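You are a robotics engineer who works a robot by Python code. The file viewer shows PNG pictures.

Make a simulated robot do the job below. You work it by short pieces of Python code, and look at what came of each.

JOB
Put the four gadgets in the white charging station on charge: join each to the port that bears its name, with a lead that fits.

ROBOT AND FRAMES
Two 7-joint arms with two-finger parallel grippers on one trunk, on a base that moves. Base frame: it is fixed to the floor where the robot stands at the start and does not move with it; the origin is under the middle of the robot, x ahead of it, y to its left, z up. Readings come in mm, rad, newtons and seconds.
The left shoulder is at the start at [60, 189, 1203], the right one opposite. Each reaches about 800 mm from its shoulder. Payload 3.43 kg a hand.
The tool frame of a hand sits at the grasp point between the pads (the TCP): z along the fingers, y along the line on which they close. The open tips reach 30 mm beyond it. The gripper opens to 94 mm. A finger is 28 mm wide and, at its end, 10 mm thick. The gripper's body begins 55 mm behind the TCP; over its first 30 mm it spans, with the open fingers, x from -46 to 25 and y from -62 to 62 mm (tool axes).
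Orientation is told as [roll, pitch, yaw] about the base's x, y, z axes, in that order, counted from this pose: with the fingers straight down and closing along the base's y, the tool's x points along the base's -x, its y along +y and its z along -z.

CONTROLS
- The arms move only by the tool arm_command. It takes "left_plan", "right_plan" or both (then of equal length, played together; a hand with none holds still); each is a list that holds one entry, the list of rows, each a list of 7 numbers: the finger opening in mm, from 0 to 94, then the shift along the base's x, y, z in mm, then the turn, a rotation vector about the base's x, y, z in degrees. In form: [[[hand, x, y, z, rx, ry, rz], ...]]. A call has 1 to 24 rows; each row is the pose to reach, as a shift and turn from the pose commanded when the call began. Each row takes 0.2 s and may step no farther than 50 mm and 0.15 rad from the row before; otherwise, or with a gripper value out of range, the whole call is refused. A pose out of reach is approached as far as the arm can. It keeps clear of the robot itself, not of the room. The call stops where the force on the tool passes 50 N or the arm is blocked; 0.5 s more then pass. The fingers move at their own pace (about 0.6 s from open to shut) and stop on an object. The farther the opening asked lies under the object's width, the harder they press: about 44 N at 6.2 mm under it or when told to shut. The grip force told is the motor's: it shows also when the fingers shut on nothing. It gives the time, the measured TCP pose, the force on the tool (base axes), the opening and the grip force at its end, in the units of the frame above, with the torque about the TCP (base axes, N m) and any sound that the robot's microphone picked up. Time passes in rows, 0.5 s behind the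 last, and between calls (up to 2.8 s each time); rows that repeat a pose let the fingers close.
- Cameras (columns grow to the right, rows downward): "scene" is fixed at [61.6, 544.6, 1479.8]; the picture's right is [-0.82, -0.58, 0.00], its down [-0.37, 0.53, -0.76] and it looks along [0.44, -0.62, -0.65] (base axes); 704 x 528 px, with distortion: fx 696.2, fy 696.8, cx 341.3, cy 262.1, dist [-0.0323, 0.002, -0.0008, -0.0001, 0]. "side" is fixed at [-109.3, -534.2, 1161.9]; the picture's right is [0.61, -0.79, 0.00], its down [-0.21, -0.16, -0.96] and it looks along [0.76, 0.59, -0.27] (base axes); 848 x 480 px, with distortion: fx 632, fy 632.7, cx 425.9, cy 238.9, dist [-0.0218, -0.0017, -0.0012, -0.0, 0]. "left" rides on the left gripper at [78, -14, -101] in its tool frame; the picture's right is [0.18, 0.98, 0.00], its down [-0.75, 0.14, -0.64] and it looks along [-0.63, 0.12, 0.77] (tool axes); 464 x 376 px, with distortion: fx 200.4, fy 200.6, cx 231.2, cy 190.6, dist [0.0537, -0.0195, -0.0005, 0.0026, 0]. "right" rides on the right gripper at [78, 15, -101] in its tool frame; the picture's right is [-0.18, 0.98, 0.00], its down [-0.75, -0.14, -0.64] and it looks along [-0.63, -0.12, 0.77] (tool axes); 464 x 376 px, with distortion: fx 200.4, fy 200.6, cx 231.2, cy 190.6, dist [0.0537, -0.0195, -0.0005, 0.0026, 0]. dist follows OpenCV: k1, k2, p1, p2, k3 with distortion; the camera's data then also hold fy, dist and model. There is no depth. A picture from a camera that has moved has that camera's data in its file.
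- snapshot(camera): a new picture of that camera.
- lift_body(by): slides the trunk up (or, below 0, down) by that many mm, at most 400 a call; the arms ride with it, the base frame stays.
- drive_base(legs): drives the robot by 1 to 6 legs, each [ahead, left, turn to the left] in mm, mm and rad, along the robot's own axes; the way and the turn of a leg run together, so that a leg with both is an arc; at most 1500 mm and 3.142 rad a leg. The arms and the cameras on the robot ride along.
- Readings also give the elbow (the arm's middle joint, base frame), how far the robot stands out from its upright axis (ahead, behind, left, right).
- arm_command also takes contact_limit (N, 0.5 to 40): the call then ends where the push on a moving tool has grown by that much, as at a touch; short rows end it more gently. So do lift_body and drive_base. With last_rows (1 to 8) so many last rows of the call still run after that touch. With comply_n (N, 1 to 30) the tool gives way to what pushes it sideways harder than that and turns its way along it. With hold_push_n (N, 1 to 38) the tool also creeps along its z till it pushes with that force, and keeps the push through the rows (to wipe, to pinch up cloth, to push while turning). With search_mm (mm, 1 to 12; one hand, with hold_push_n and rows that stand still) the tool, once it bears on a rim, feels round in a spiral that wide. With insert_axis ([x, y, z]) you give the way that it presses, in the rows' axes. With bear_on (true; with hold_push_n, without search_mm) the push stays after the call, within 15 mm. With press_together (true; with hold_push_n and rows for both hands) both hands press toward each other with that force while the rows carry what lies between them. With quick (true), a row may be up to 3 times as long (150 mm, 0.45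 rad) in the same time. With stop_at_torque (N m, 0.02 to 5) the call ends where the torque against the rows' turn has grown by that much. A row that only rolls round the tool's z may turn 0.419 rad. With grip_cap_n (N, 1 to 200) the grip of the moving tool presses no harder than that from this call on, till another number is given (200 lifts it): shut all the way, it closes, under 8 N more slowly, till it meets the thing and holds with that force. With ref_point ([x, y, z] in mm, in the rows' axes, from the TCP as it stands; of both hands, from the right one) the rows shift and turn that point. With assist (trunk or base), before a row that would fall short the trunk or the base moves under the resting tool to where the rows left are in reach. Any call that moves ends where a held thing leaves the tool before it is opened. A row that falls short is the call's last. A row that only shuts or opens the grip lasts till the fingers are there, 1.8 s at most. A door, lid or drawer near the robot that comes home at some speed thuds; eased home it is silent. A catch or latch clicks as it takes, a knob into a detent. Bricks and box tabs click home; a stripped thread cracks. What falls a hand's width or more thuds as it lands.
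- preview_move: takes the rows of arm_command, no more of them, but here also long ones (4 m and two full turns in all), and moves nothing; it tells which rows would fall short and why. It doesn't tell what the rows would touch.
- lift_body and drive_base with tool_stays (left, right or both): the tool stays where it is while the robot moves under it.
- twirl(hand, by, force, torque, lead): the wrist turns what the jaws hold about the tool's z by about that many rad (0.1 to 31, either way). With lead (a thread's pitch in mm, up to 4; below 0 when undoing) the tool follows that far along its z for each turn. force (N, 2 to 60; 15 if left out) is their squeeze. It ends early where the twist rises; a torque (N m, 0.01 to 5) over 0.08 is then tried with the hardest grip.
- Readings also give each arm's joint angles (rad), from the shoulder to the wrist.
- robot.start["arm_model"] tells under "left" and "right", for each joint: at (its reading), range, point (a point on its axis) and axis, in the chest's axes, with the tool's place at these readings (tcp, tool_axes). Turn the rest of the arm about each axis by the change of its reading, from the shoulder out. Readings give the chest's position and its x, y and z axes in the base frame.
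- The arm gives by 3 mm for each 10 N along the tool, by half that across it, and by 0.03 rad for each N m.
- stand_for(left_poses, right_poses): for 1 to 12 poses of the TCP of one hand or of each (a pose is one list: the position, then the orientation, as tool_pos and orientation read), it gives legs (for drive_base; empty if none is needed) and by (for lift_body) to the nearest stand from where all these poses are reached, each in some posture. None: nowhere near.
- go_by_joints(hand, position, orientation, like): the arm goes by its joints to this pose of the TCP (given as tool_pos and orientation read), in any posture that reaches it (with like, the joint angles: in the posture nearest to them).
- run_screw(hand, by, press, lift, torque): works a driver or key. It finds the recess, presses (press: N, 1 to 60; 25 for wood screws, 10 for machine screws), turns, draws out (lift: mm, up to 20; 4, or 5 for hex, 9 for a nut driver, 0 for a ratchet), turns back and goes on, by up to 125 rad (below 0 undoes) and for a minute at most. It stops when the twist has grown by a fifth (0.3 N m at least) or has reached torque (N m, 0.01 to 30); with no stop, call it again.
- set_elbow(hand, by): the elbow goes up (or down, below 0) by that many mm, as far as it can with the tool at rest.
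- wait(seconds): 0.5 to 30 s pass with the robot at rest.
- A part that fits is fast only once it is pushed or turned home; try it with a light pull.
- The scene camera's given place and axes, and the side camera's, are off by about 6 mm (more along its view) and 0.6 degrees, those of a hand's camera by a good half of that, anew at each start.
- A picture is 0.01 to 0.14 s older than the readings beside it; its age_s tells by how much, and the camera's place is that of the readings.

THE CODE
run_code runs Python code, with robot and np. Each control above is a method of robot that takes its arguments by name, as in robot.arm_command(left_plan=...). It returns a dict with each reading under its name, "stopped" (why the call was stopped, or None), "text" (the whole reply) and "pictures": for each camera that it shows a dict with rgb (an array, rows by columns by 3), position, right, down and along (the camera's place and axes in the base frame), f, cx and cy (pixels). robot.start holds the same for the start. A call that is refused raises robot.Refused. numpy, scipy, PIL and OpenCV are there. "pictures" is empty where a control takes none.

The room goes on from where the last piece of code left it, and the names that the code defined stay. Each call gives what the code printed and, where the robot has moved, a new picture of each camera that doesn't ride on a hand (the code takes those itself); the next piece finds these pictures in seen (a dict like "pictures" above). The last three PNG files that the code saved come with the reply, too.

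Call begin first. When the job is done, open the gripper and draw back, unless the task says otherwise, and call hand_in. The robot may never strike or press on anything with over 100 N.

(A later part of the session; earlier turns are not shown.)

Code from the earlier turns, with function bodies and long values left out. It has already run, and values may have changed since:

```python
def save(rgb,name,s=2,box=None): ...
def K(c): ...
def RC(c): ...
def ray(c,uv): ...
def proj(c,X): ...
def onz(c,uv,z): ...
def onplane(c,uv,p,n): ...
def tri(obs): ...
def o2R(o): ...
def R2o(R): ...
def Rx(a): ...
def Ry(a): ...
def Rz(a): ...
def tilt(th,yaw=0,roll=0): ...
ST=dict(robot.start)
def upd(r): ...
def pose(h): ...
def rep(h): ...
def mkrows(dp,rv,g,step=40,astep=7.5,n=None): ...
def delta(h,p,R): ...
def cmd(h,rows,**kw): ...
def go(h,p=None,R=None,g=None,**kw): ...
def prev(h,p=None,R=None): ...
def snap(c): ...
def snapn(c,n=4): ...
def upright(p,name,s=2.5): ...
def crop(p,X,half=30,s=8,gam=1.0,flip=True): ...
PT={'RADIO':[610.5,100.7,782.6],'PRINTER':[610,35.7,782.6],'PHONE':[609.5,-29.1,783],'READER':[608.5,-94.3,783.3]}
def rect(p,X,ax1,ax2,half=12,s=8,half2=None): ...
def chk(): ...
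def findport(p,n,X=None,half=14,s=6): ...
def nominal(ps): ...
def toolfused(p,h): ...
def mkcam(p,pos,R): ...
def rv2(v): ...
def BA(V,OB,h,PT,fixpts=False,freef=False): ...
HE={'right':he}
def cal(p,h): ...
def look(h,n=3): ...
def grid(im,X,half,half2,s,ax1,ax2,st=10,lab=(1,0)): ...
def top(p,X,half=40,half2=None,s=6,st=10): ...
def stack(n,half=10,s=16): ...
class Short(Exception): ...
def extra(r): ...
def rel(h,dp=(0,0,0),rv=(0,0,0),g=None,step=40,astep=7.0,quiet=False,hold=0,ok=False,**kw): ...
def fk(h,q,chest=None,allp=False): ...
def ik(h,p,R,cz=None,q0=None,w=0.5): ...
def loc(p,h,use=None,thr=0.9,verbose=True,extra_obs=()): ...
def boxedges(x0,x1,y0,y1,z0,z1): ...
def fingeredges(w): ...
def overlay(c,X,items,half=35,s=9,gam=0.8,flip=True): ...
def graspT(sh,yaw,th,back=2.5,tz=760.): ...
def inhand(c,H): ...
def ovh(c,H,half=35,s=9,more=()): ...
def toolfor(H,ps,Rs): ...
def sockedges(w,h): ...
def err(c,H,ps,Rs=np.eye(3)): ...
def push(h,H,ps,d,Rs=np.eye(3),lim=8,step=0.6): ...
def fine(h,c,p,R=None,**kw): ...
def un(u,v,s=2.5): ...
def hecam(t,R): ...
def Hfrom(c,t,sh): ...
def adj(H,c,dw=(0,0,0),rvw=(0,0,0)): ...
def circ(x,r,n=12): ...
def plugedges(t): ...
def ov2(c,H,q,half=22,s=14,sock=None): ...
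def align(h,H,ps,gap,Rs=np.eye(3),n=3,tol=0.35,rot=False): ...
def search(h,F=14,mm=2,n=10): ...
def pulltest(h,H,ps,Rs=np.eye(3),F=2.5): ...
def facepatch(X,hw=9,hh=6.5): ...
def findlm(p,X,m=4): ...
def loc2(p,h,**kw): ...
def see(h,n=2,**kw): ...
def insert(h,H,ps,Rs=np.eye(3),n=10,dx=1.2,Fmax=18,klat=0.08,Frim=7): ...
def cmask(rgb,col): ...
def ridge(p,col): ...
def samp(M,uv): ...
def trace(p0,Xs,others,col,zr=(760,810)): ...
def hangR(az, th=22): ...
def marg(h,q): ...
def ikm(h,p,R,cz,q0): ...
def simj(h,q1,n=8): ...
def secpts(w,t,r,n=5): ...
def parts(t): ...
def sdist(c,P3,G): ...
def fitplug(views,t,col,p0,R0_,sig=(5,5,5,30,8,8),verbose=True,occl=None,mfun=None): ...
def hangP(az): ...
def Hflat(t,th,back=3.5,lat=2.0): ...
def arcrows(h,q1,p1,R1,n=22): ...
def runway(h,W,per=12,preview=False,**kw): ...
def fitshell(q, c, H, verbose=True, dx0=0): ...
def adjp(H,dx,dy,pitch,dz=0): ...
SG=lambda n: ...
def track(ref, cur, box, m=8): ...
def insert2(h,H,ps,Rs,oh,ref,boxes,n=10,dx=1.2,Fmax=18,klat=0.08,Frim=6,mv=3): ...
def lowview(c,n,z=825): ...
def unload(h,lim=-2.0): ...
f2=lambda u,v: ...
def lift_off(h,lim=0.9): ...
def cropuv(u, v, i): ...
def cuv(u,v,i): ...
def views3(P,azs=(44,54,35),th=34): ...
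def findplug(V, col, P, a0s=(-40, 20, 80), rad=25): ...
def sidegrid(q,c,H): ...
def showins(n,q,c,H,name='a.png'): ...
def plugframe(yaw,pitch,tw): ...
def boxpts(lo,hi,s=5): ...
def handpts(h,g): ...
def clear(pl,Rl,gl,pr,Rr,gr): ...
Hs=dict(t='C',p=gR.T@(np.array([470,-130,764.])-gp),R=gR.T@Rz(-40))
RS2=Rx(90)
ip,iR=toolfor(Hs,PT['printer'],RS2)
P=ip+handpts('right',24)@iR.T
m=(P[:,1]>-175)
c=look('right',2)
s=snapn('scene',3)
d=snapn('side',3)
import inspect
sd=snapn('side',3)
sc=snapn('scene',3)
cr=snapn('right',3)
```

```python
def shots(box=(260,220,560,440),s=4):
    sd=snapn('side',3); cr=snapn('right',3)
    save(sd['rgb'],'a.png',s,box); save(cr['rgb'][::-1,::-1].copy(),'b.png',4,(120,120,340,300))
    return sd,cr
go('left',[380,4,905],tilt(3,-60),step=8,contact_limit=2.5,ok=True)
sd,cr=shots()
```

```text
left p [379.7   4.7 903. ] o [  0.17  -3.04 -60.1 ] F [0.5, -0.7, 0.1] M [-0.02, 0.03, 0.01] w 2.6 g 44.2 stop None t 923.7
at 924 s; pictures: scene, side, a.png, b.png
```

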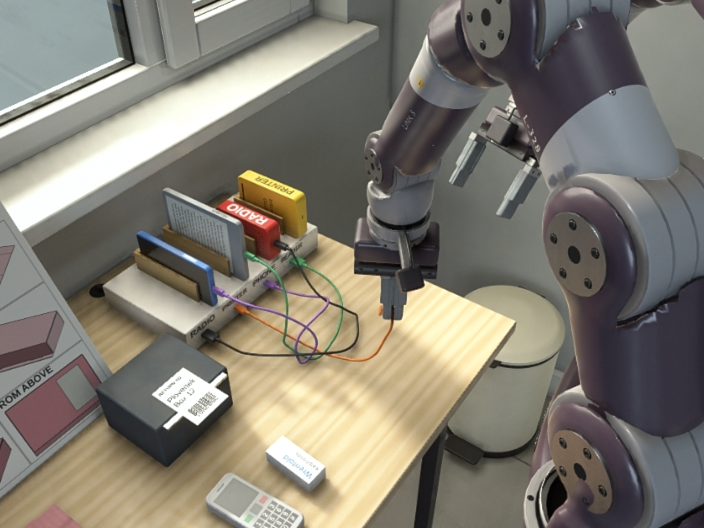

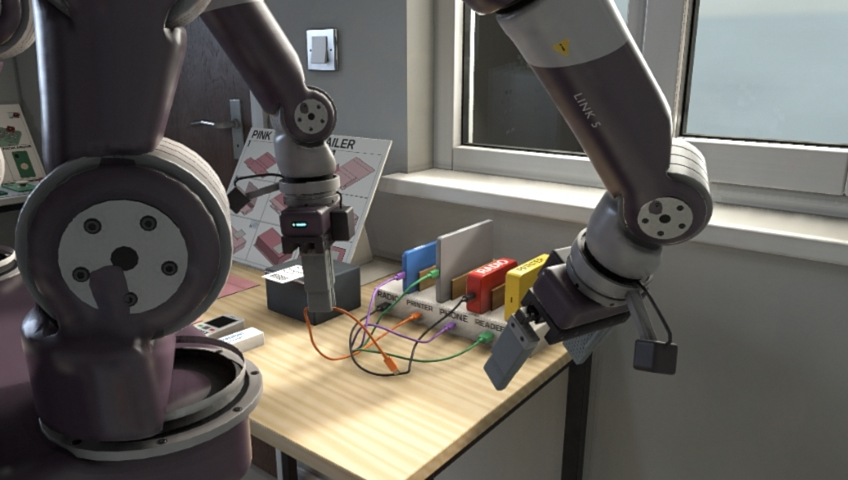

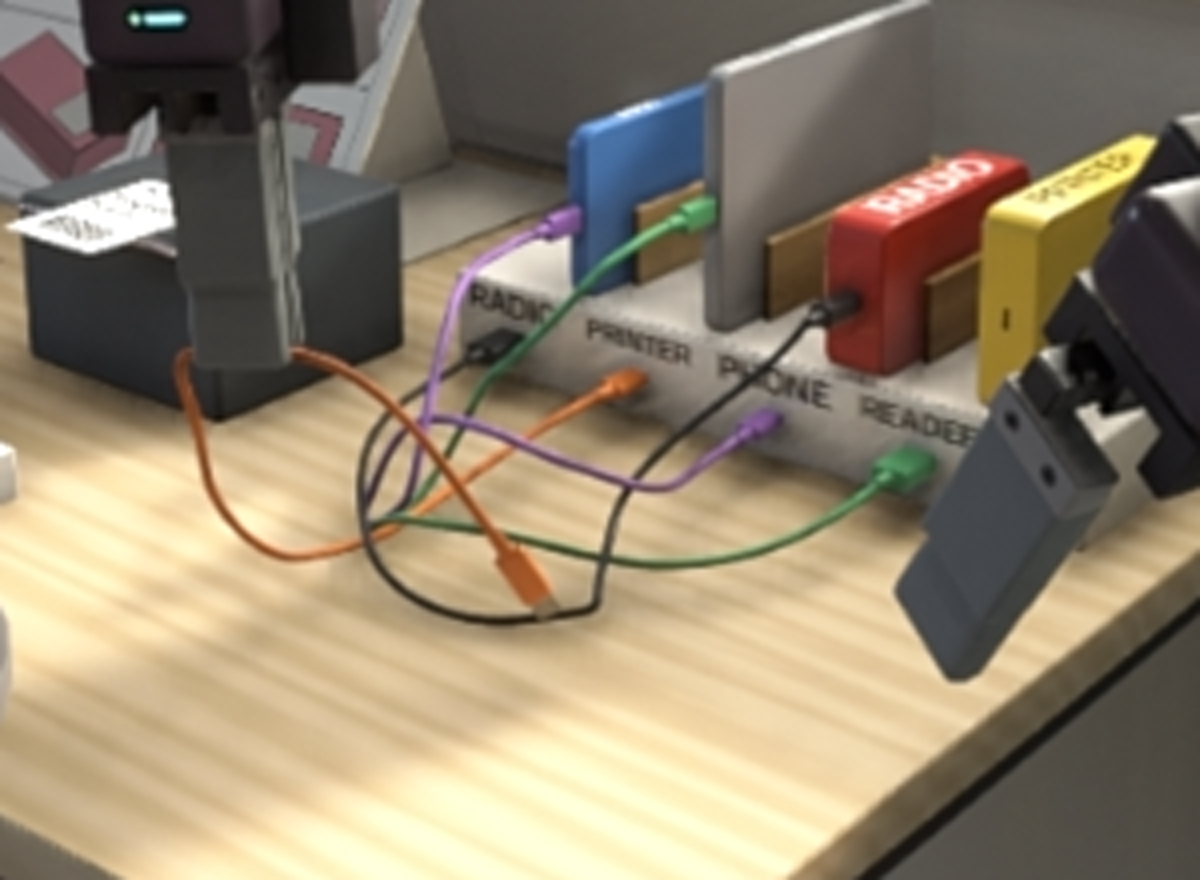

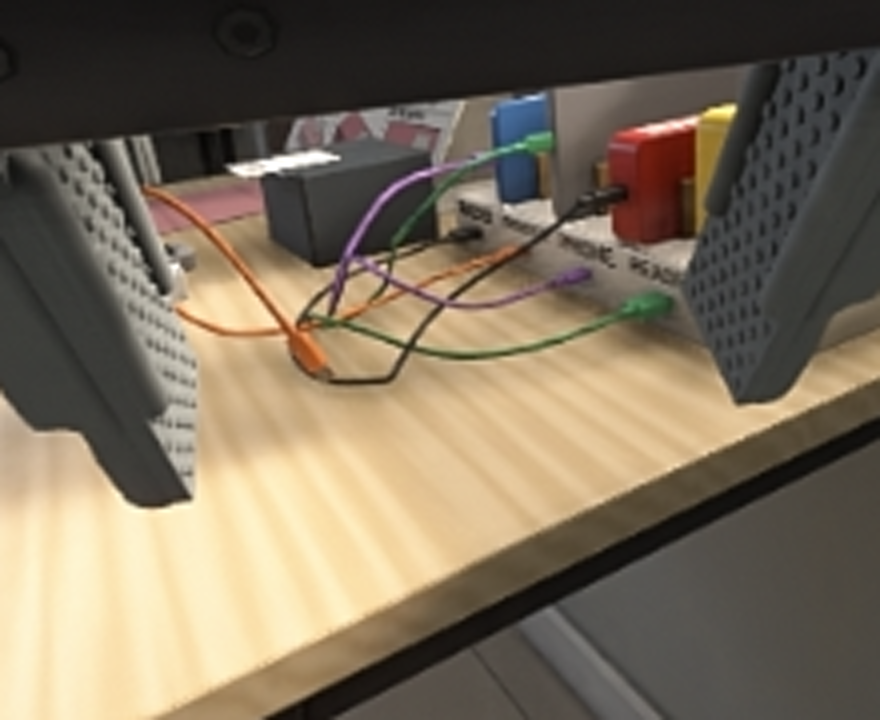

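```python
go('left',[375,-8,870],tilt(2,-60),step=6,contact_limit=2.5,ok=True)
sd,cr=shots()
```

```text
left p [375.4  -8.1 871.5] o [  0.11  -2.18 -60.05] F [0.5, 0.0, -0.3] M [0.0, 0.01, 0.01] w 2.6 g 43.9 stop None t 926.1
at 926 s; pictures: scene, side, a.png, b.png
```

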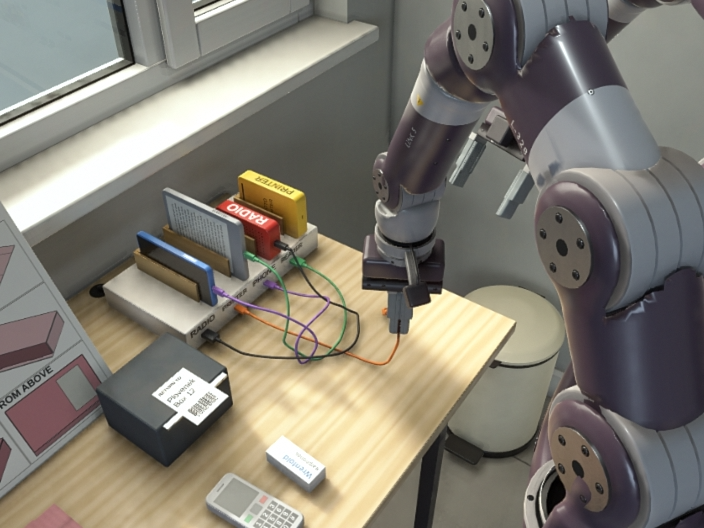

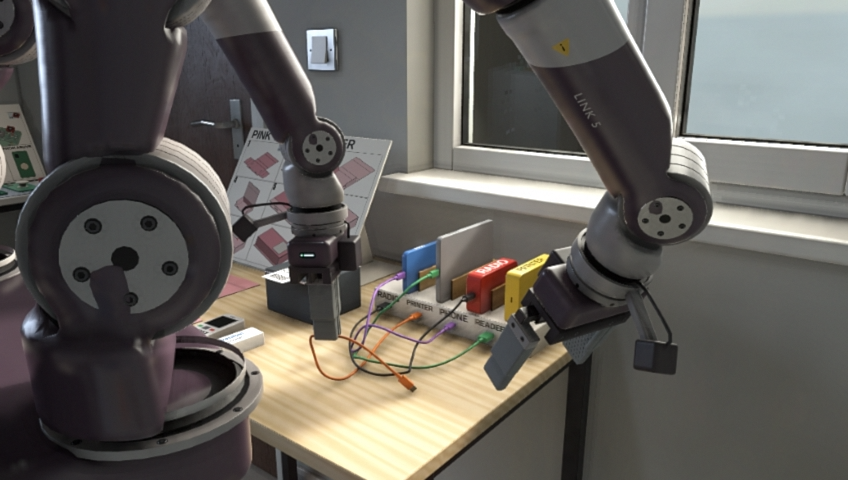

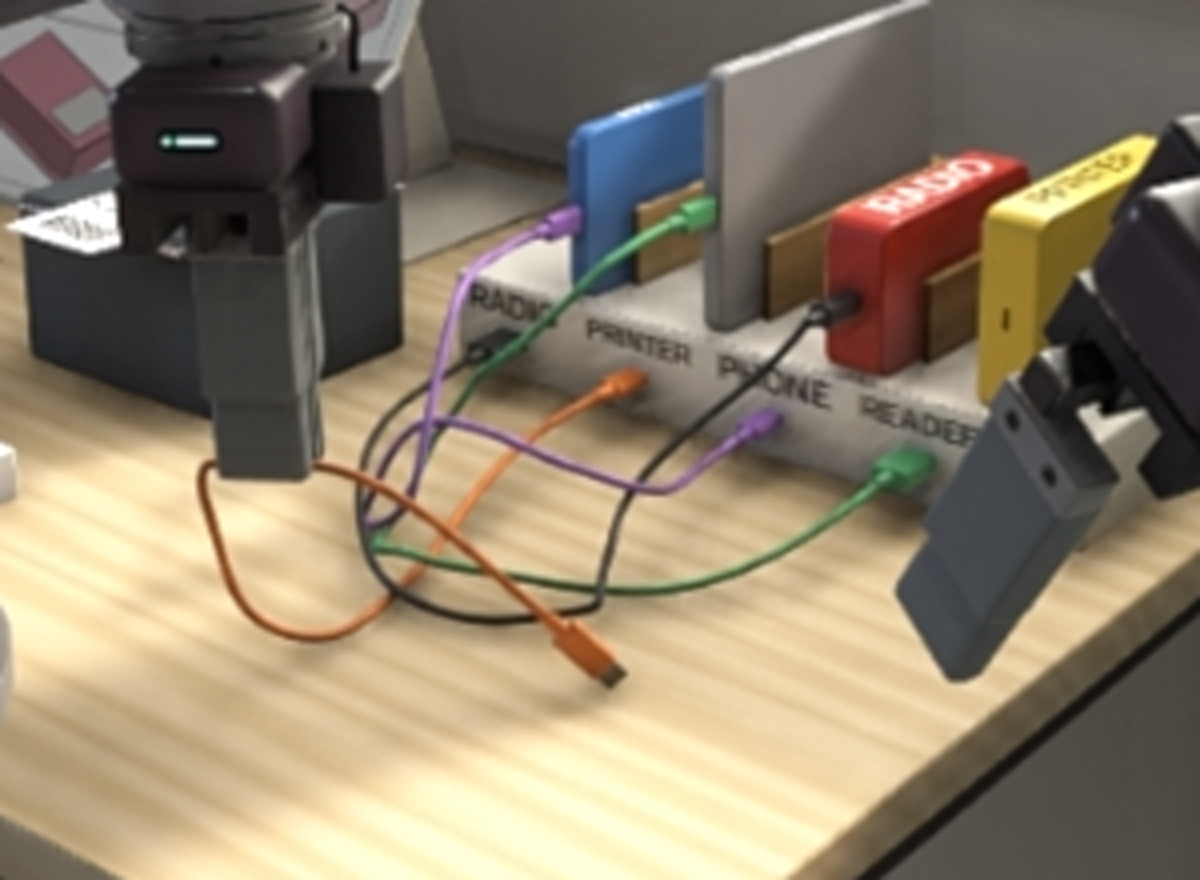

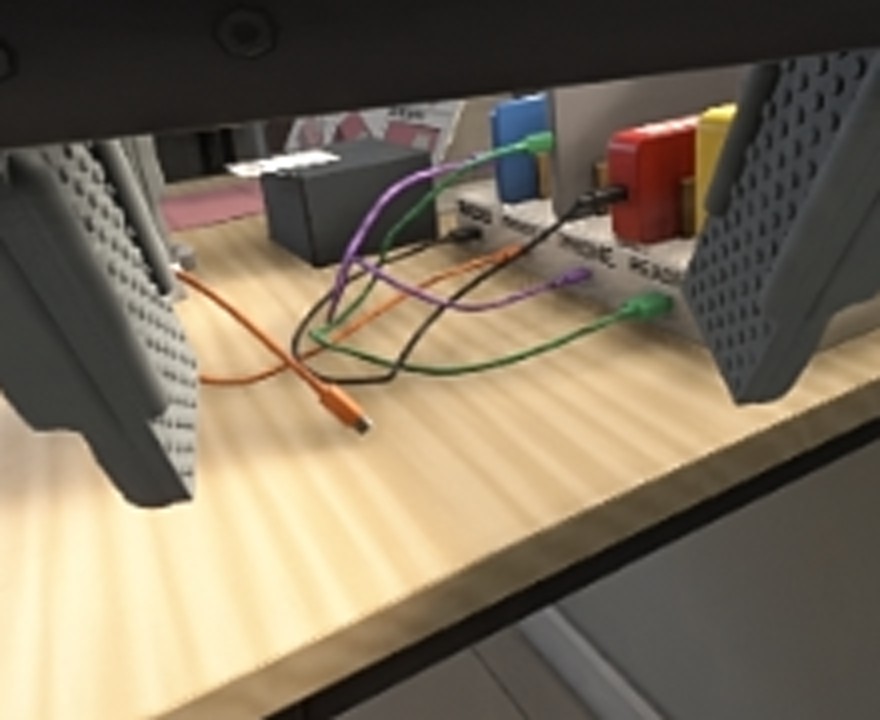

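```python
go('left',[372,-20,825],tilt(0,-60),step=6,contact_limit=2.5,ok=True)
sd,cr=shots()
cl=snapn('left',3); upright(cl,'c.png')
```

```text
left p [373.1 -18.5 823.2] o [ -0.23   0.06 -60.05] F [0.4, 0.3, -0.4] M [0.0, 0.02, -0.02] w 2.6 g 44.2 stop None t 928.4
at 929 s; pictures: scene, side, a.png, b.png, c.png
```

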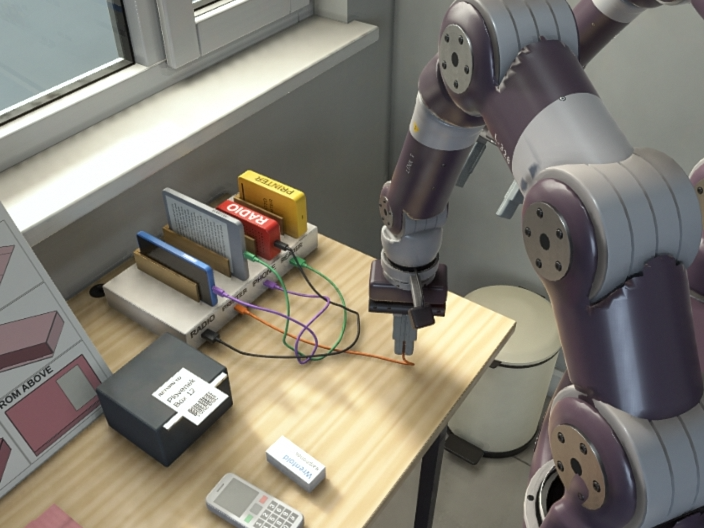

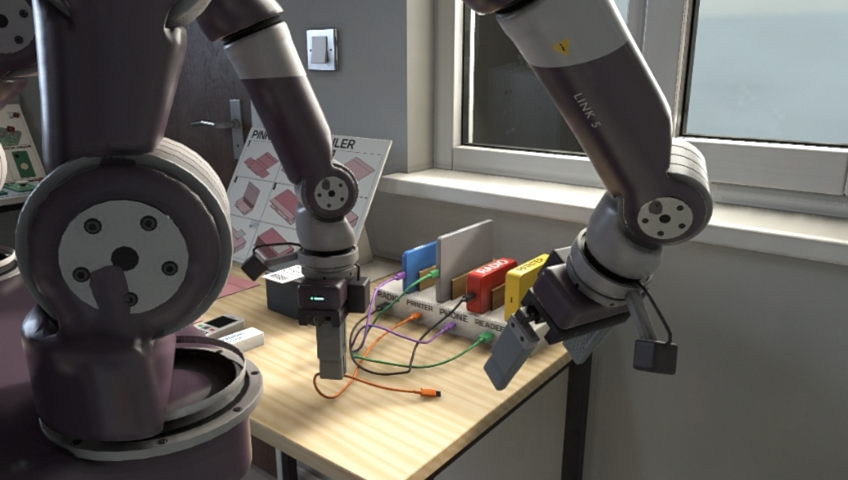

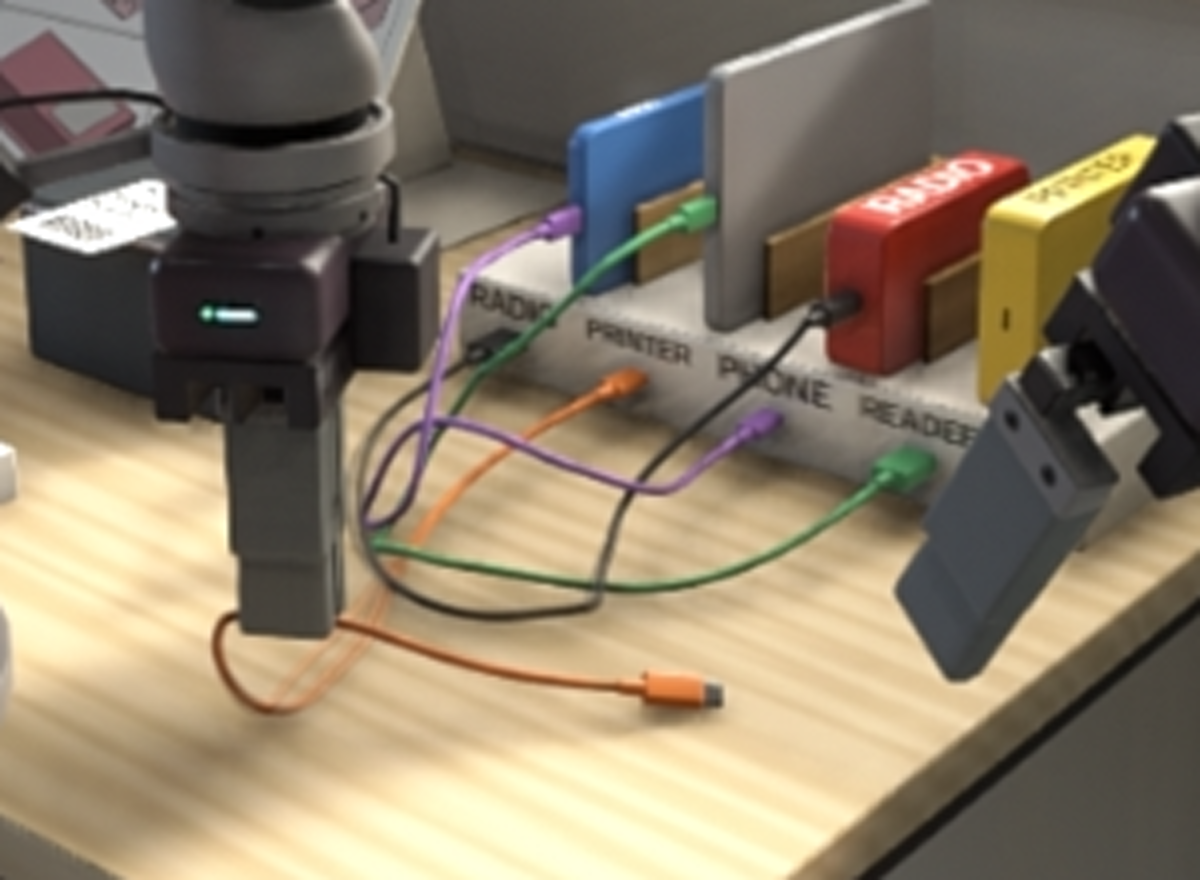

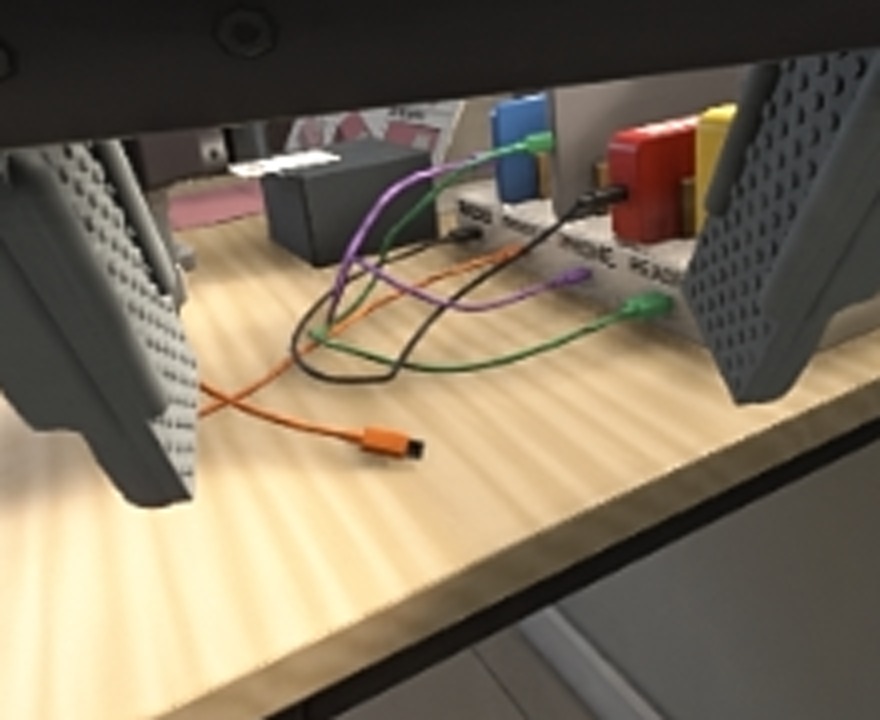

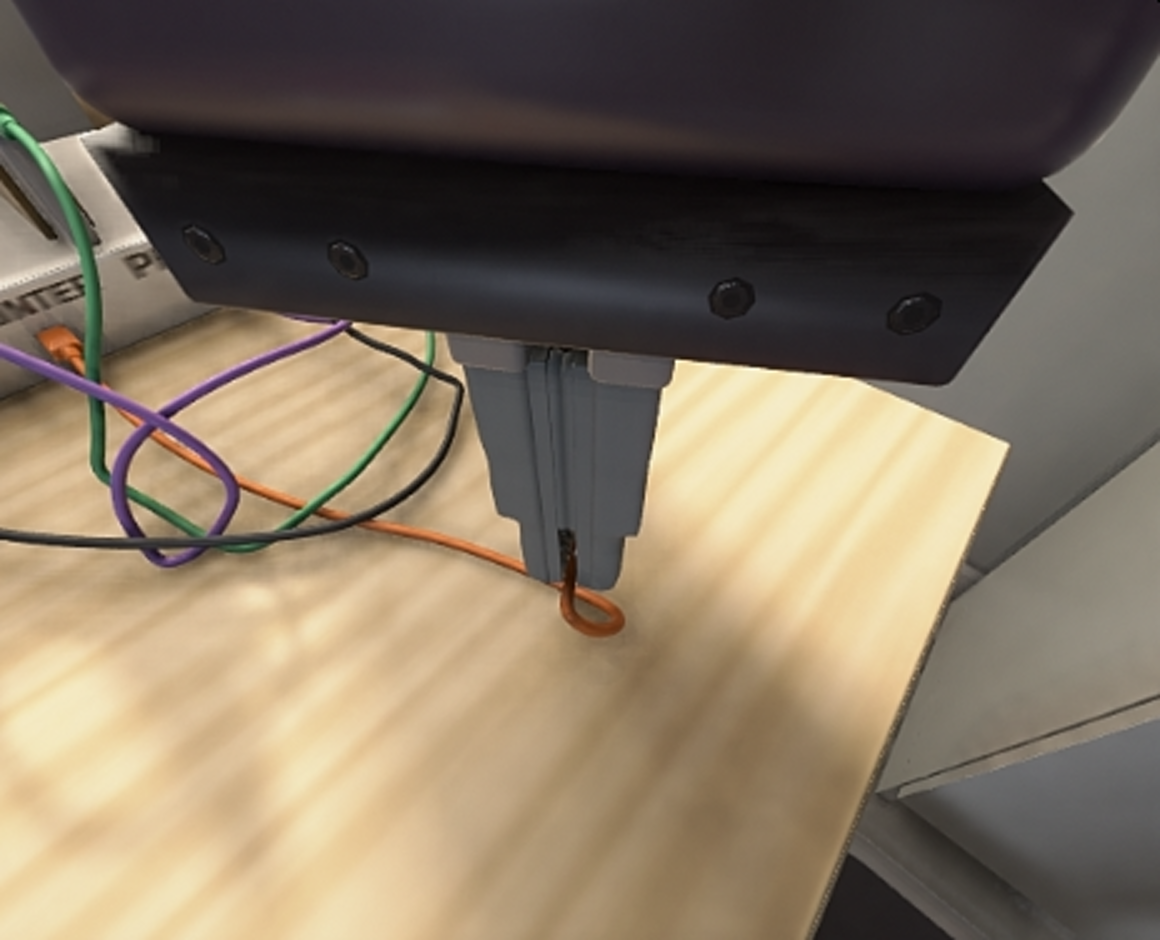

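```python
c0=see('right',3)
sd=snapn('side',3)
# plug shoulder in b.png (4x crop from 120,120 of the flipped image)
def unb(u,v): return np.array([463-((u+0.5)/4-0.5+120),375-((v+0.5)/4-0.5+120)])
for uv in [(364,437),(408,446),(424,449)]:
    print(onz(c0,unb(*uv),766))
print(ST['right_joint angles'])
```

```text
loc right tool [ 399.96 -291.66  900.49] [  0.36 -32.86  70.03] corr [0. 0. 0. 0. 0. 0.] {}
[448.08 -94.13 766.  ]
[ 460.33 -113.53  766.  ]
[ 464.7  -120.09  766.  ]
[0.604, 0.077, 1.051, 1.349, 0.695, 0.96, -2.32]
at 929 s; pictures: none, as the robot has not moved
```

```python
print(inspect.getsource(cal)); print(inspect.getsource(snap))
def una(u,v): return np.array([(u+0.5)/4-0.5+260,(v+0.5)/4-0.5+220])
for a,b in [((644,688),(364,437)),((704,694),(408,446)),((722,696),(424,449))]:
    print(tri([(sd,una(*a)),(c0,unb(*b))]))
print(proj(sd,PT['printer']),una(1006,319))
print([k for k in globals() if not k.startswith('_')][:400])
```

```text
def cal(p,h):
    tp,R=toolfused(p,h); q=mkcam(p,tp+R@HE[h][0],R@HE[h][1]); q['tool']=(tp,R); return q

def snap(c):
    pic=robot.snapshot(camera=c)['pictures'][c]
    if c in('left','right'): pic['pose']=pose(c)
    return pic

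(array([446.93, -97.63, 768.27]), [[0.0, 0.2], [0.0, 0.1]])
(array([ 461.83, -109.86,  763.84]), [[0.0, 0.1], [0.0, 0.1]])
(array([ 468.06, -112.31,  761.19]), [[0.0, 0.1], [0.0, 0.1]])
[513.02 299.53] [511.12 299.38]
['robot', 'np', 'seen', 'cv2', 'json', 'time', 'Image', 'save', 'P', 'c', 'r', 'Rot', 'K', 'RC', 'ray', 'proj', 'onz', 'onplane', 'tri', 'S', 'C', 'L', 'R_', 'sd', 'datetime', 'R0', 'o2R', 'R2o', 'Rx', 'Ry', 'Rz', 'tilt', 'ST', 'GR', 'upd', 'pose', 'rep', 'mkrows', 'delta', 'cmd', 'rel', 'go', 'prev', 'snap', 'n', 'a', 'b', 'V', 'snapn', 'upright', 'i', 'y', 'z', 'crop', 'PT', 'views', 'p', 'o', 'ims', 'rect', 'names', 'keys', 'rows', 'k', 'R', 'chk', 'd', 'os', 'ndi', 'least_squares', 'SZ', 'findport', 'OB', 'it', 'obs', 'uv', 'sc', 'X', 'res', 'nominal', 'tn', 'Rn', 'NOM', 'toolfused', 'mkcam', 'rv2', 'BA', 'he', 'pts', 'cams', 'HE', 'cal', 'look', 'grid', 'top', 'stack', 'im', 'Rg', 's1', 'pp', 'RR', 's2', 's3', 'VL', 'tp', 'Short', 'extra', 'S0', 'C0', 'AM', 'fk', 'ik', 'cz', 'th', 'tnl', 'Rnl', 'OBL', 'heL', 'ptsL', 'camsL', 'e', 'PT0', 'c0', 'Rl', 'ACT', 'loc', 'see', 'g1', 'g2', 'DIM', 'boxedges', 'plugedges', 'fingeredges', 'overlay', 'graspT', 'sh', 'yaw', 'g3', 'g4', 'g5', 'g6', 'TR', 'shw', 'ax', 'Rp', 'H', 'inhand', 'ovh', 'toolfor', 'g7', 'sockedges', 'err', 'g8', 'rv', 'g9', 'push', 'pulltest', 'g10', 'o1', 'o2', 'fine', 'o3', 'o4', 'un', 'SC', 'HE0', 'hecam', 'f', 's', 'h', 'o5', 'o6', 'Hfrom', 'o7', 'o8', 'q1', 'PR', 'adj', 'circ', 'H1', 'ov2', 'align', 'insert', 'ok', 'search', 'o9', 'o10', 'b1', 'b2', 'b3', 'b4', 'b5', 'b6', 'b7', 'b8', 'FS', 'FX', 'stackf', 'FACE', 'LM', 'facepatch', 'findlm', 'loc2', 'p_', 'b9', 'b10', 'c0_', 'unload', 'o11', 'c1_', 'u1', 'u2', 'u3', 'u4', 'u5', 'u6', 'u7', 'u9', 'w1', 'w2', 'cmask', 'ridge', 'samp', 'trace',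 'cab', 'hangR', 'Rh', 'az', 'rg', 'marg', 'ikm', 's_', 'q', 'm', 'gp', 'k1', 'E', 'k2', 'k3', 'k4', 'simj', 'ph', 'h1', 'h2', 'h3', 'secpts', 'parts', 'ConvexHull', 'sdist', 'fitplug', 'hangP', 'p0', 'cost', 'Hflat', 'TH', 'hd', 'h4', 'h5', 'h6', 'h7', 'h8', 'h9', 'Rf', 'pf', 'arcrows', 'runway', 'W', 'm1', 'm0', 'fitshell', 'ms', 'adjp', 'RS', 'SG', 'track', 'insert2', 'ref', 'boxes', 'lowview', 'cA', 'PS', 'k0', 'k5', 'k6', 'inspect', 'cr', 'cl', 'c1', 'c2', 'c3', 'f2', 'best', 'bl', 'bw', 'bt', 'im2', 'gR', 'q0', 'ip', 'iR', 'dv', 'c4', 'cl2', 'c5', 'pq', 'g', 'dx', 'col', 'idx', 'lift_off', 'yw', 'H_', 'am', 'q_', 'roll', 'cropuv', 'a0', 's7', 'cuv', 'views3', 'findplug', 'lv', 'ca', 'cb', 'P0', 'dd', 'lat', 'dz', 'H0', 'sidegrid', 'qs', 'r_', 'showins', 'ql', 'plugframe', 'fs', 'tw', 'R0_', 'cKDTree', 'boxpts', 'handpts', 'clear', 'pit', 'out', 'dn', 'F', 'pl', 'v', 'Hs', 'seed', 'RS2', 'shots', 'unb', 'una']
at 929 s; pictures: none, as the robot has not moved
```

```python
pl,Rl=pose('left')
for p_,th_,yw_ in [([440,-170,850],5,50),([445,-155,840],0,45)]:
    print(clear(pl,Rl,3,np.array(p_,float),tilt(th_,yw_),94), ikm('right',p_,tilt(th_,yw_),1068,np.array(ST['right_joint angles'])))
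```

```text
57.51554961378198 (array([-0.02,  0.13,  1.06,  1.32,  0.12,  0.57, -0.96]), np.float64(9.068852161822295e-05), np.float64(0.3860023069940548))
44.644562728783384 (array([-0.09,  0.22,  1.03,  1.25, -0.  ,  0.64, -0.7 ]), np.float64(0.00030016262091606203), np.float64(0.31622732171018486))
at 929 s; pictures: none, as the robot has not moved
```

```python
go('right',[435,-175,870],tilt(8,52),step=20,contact_limit=4)
cA=see('right',3)
go('right',[445,-158,835],tilt(0,45),step=20,contact_limit=4)
cB=see('right',3)
P0=np.array([455,-104,766.])
save(np.hstack([overlay(c_,P0,[],25,12) for c_ in (cA,cB)]),'a.png',1)
upright(cB,'b.png')
```

```text
right p [ 434.1 -171.6  868.5] o [-0.23 -7.73 51.97] F [1.0, 0.0, -0.4] M [-0.03, 0.01, -0.01] w 93.7 g 0.1 stop None t 935.5
loc right tool [ 434.37 -171.58  869.24] [-0.21 -7.7  51.95] corr [0. 0. 0. 0. 0. 0.] {}
right p [ 446.5 -158.1  835.7] o [ 0.17 -0.06 45.15] F [0.1, 0.4, -1.1] M [0.04, -0.01, 0.01] w 93.7 g 0.1 stop None t 937.4
loc right tool [ 446.59 -158.64  836.16] [ 0.15 -0.1  45.18] corr [0. 0. 0. 0. 0. 0.] {}
at 937 s; pictures: scene, side, a.png, b.png
```

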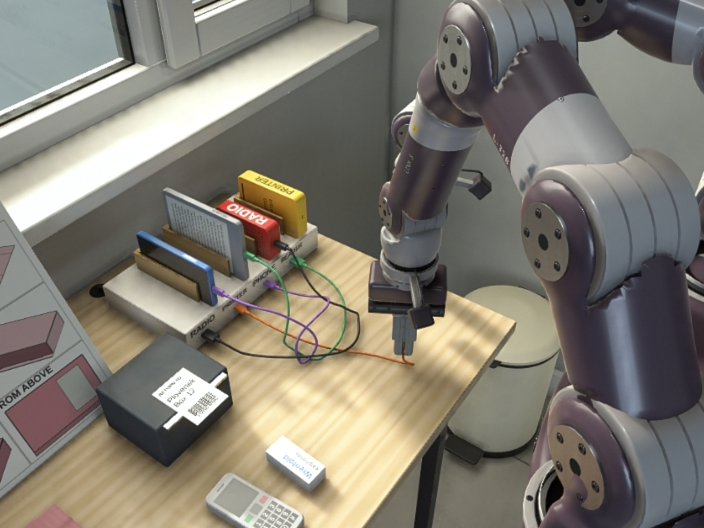

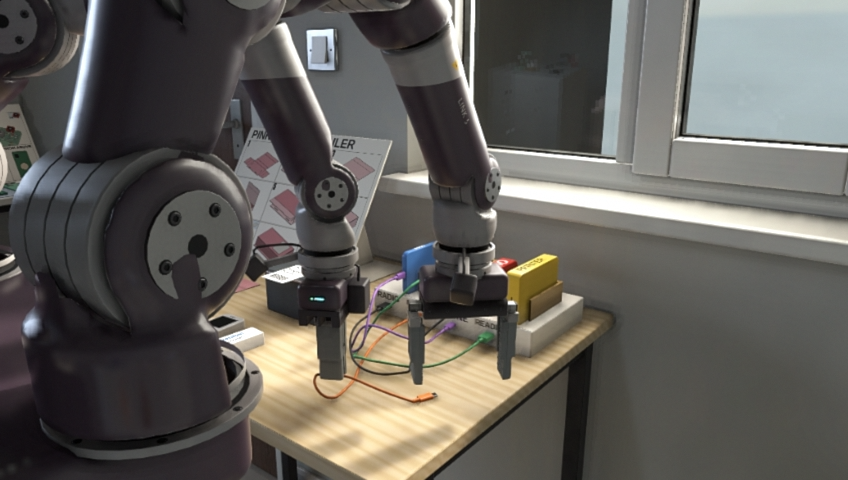

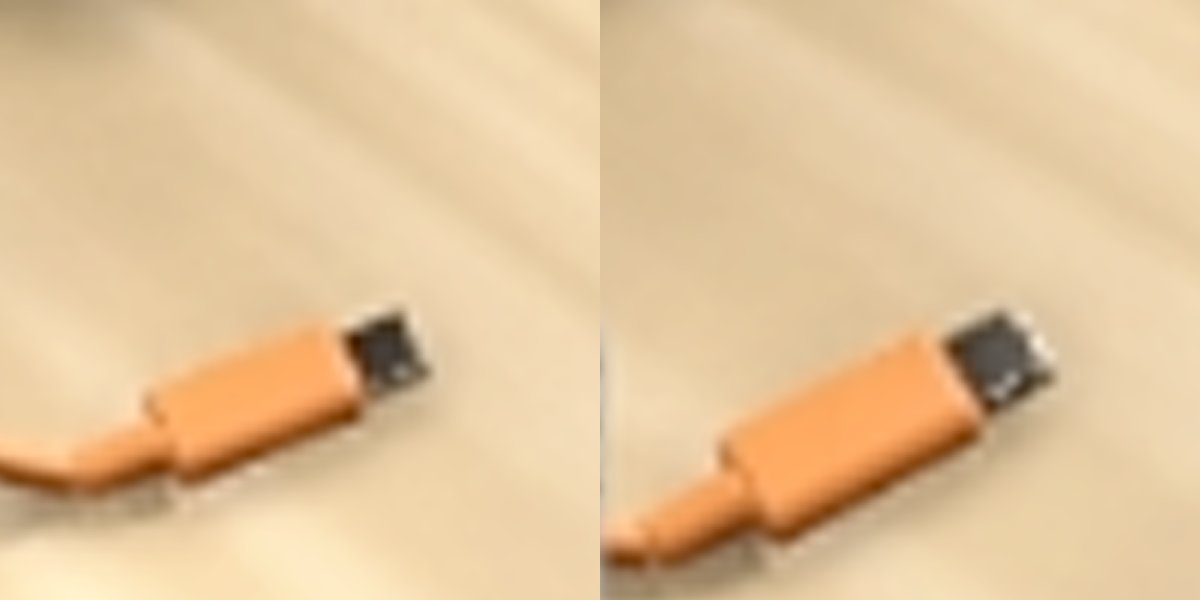

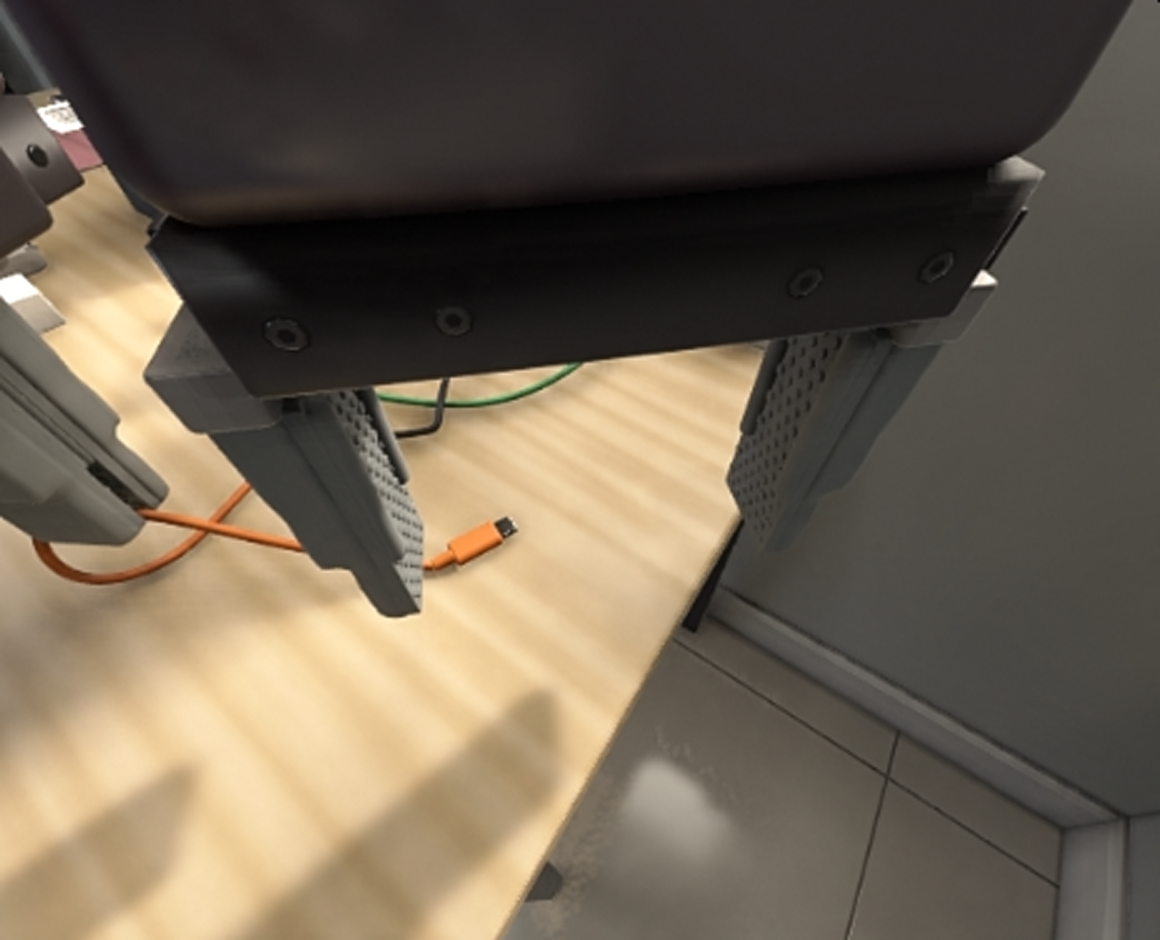

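```python
go('right',[445,-175,870],tilt(5,45),step=20,contact_limit=4)
go('left',[376,-24,803],tilt(0,-60),step=5,contact_limit=2.5,ok=True)
rel('left',[0,0,0],g=22,hold=3)
sd,cr=shots()
cl=snapn('left',2); upright(cl,'c.png')
```

```text
right p [ 445.8 -174.4  869.2] o [ 0.   -5.04 44.86] F [-0.3, -0.5, 0.6] M [0.02, -0.03, 0.01] w 93.7 g 0.0 stop None t 939.5
left p [377.1 -24.6 804.7] o [  0.11   0.23 -59.87] F [-0.4, 0.1, 0.3] M [-0.02, 0.03, 0.01] w 2.6 g 44.0 stop None t 940.8
left p [377.4 -24.4 805.1] o [  0.23   0.17 -59.99] F [0.8, 0.0, 0.1] M [0.04, 0.01, 0.01] w 22.5 g 0.0 stop None t 942.0
at 942 s; pictures: scene, side, a.png, b.png, c.png
```

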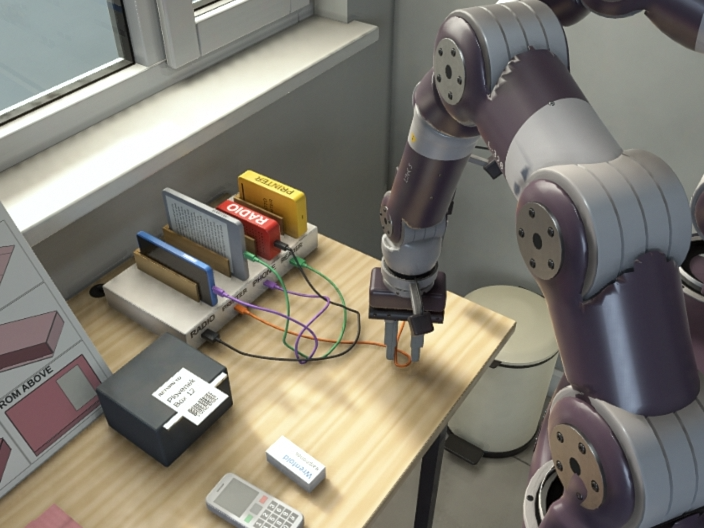

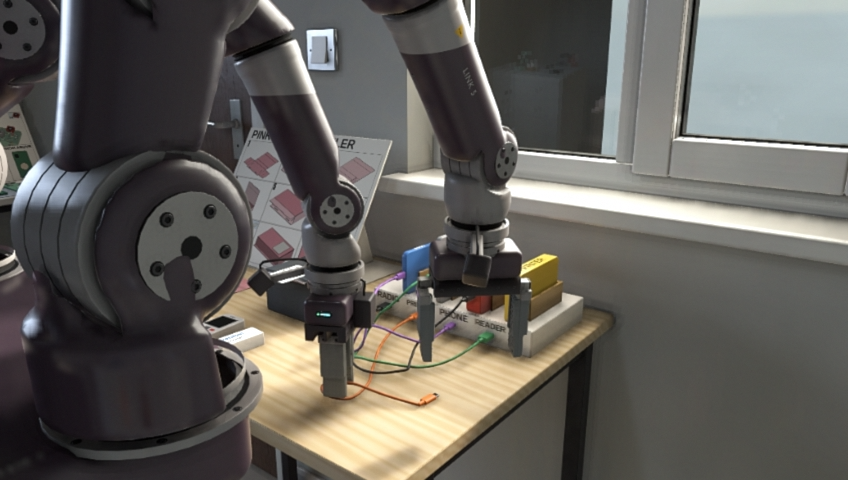

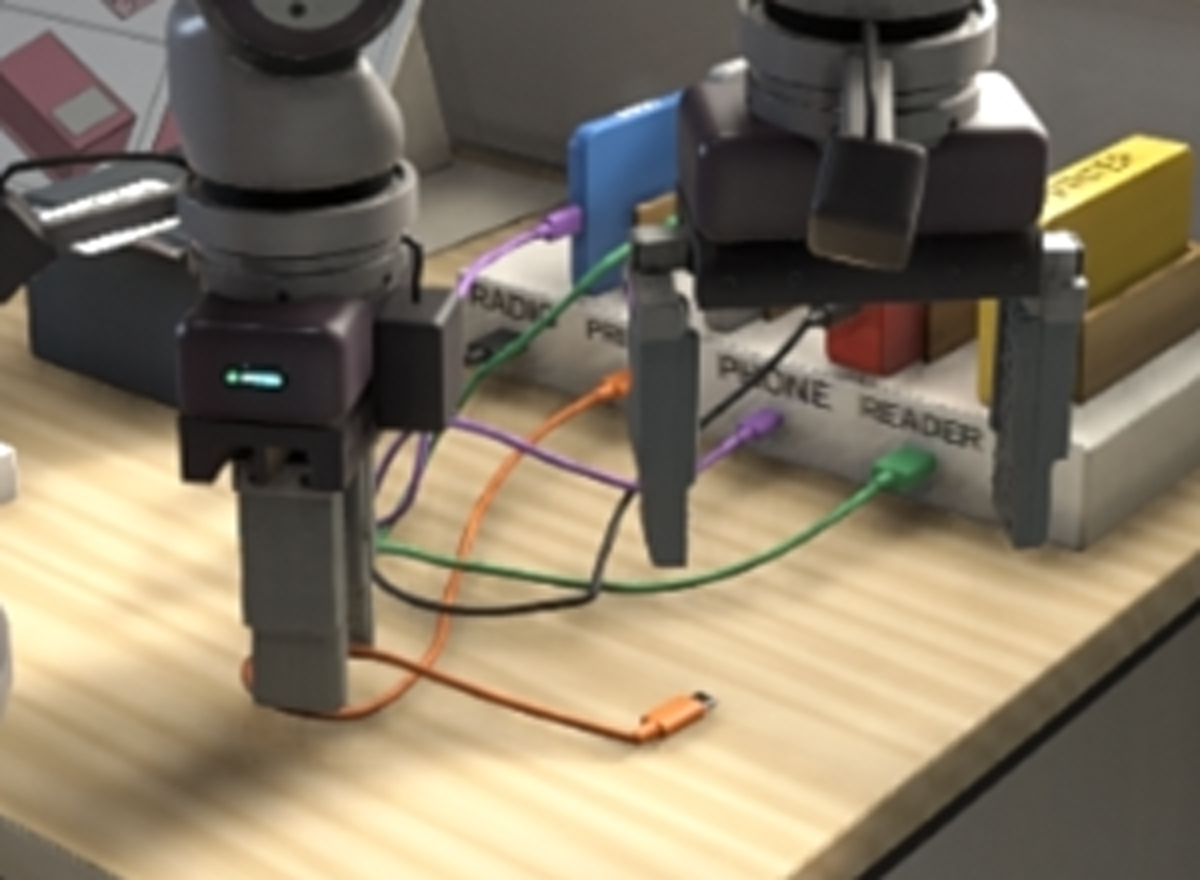

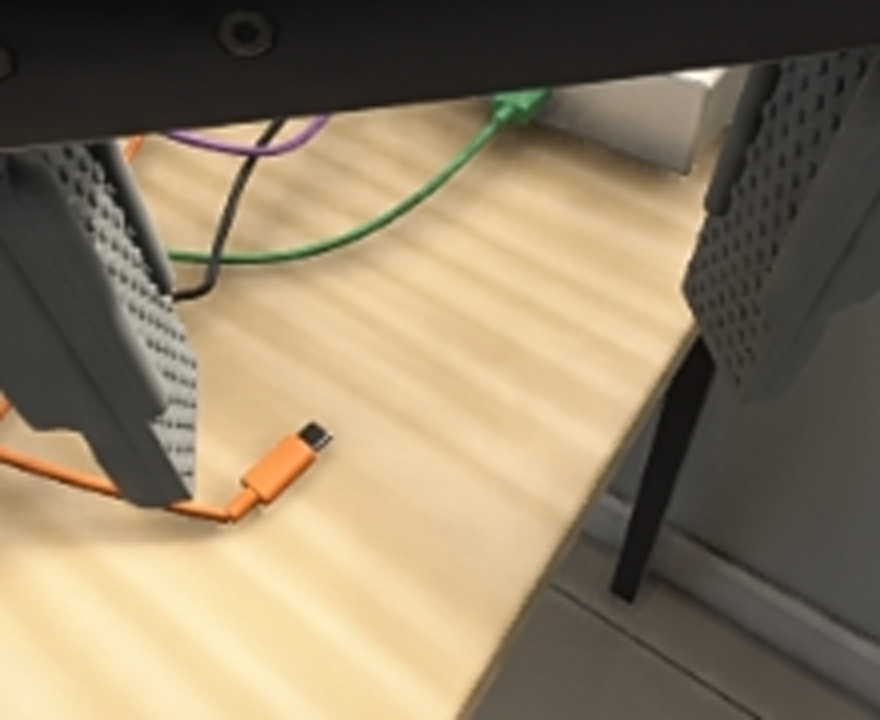

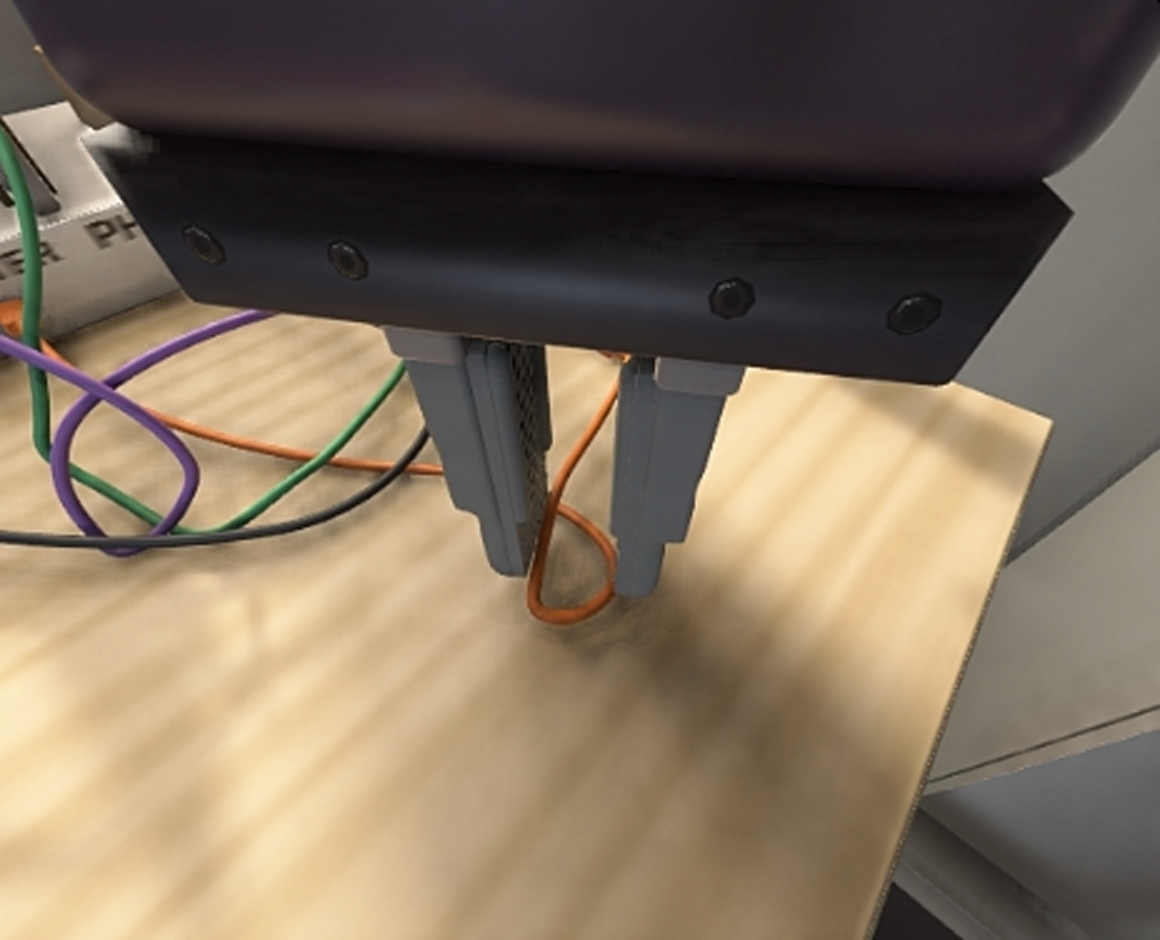

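```python
rel('left',[0,0,6],g=40,hold=2,quiet=True)
rel('left',[0,0,60],step=6,contact_limit=2.5)
go('left',[400,130,930],tilt(10,-60),g=60,step=25)
wait_=robot.wait(seconds=2); upd(wait_)
sd,cr=shots()
```

```text
left p [377.3 -24.2 871.1] o [  0.23   0.23 -59.99] F [0.1, -0.8, 0.1] M [0.0, 0.03, -0.01] w 40.2 g 0.0 stop None t 945.6
left p [399.7 130.4 927.3] o [ -0.29 -10.31 -60.1 ] F [0.0, -0.5, -0.5] M [-0.03, 0.01, -0.02] w 59.7 g 0.1 stop None t 947.5
at 949 s; pictures: scene, side, a.png, b.png
```

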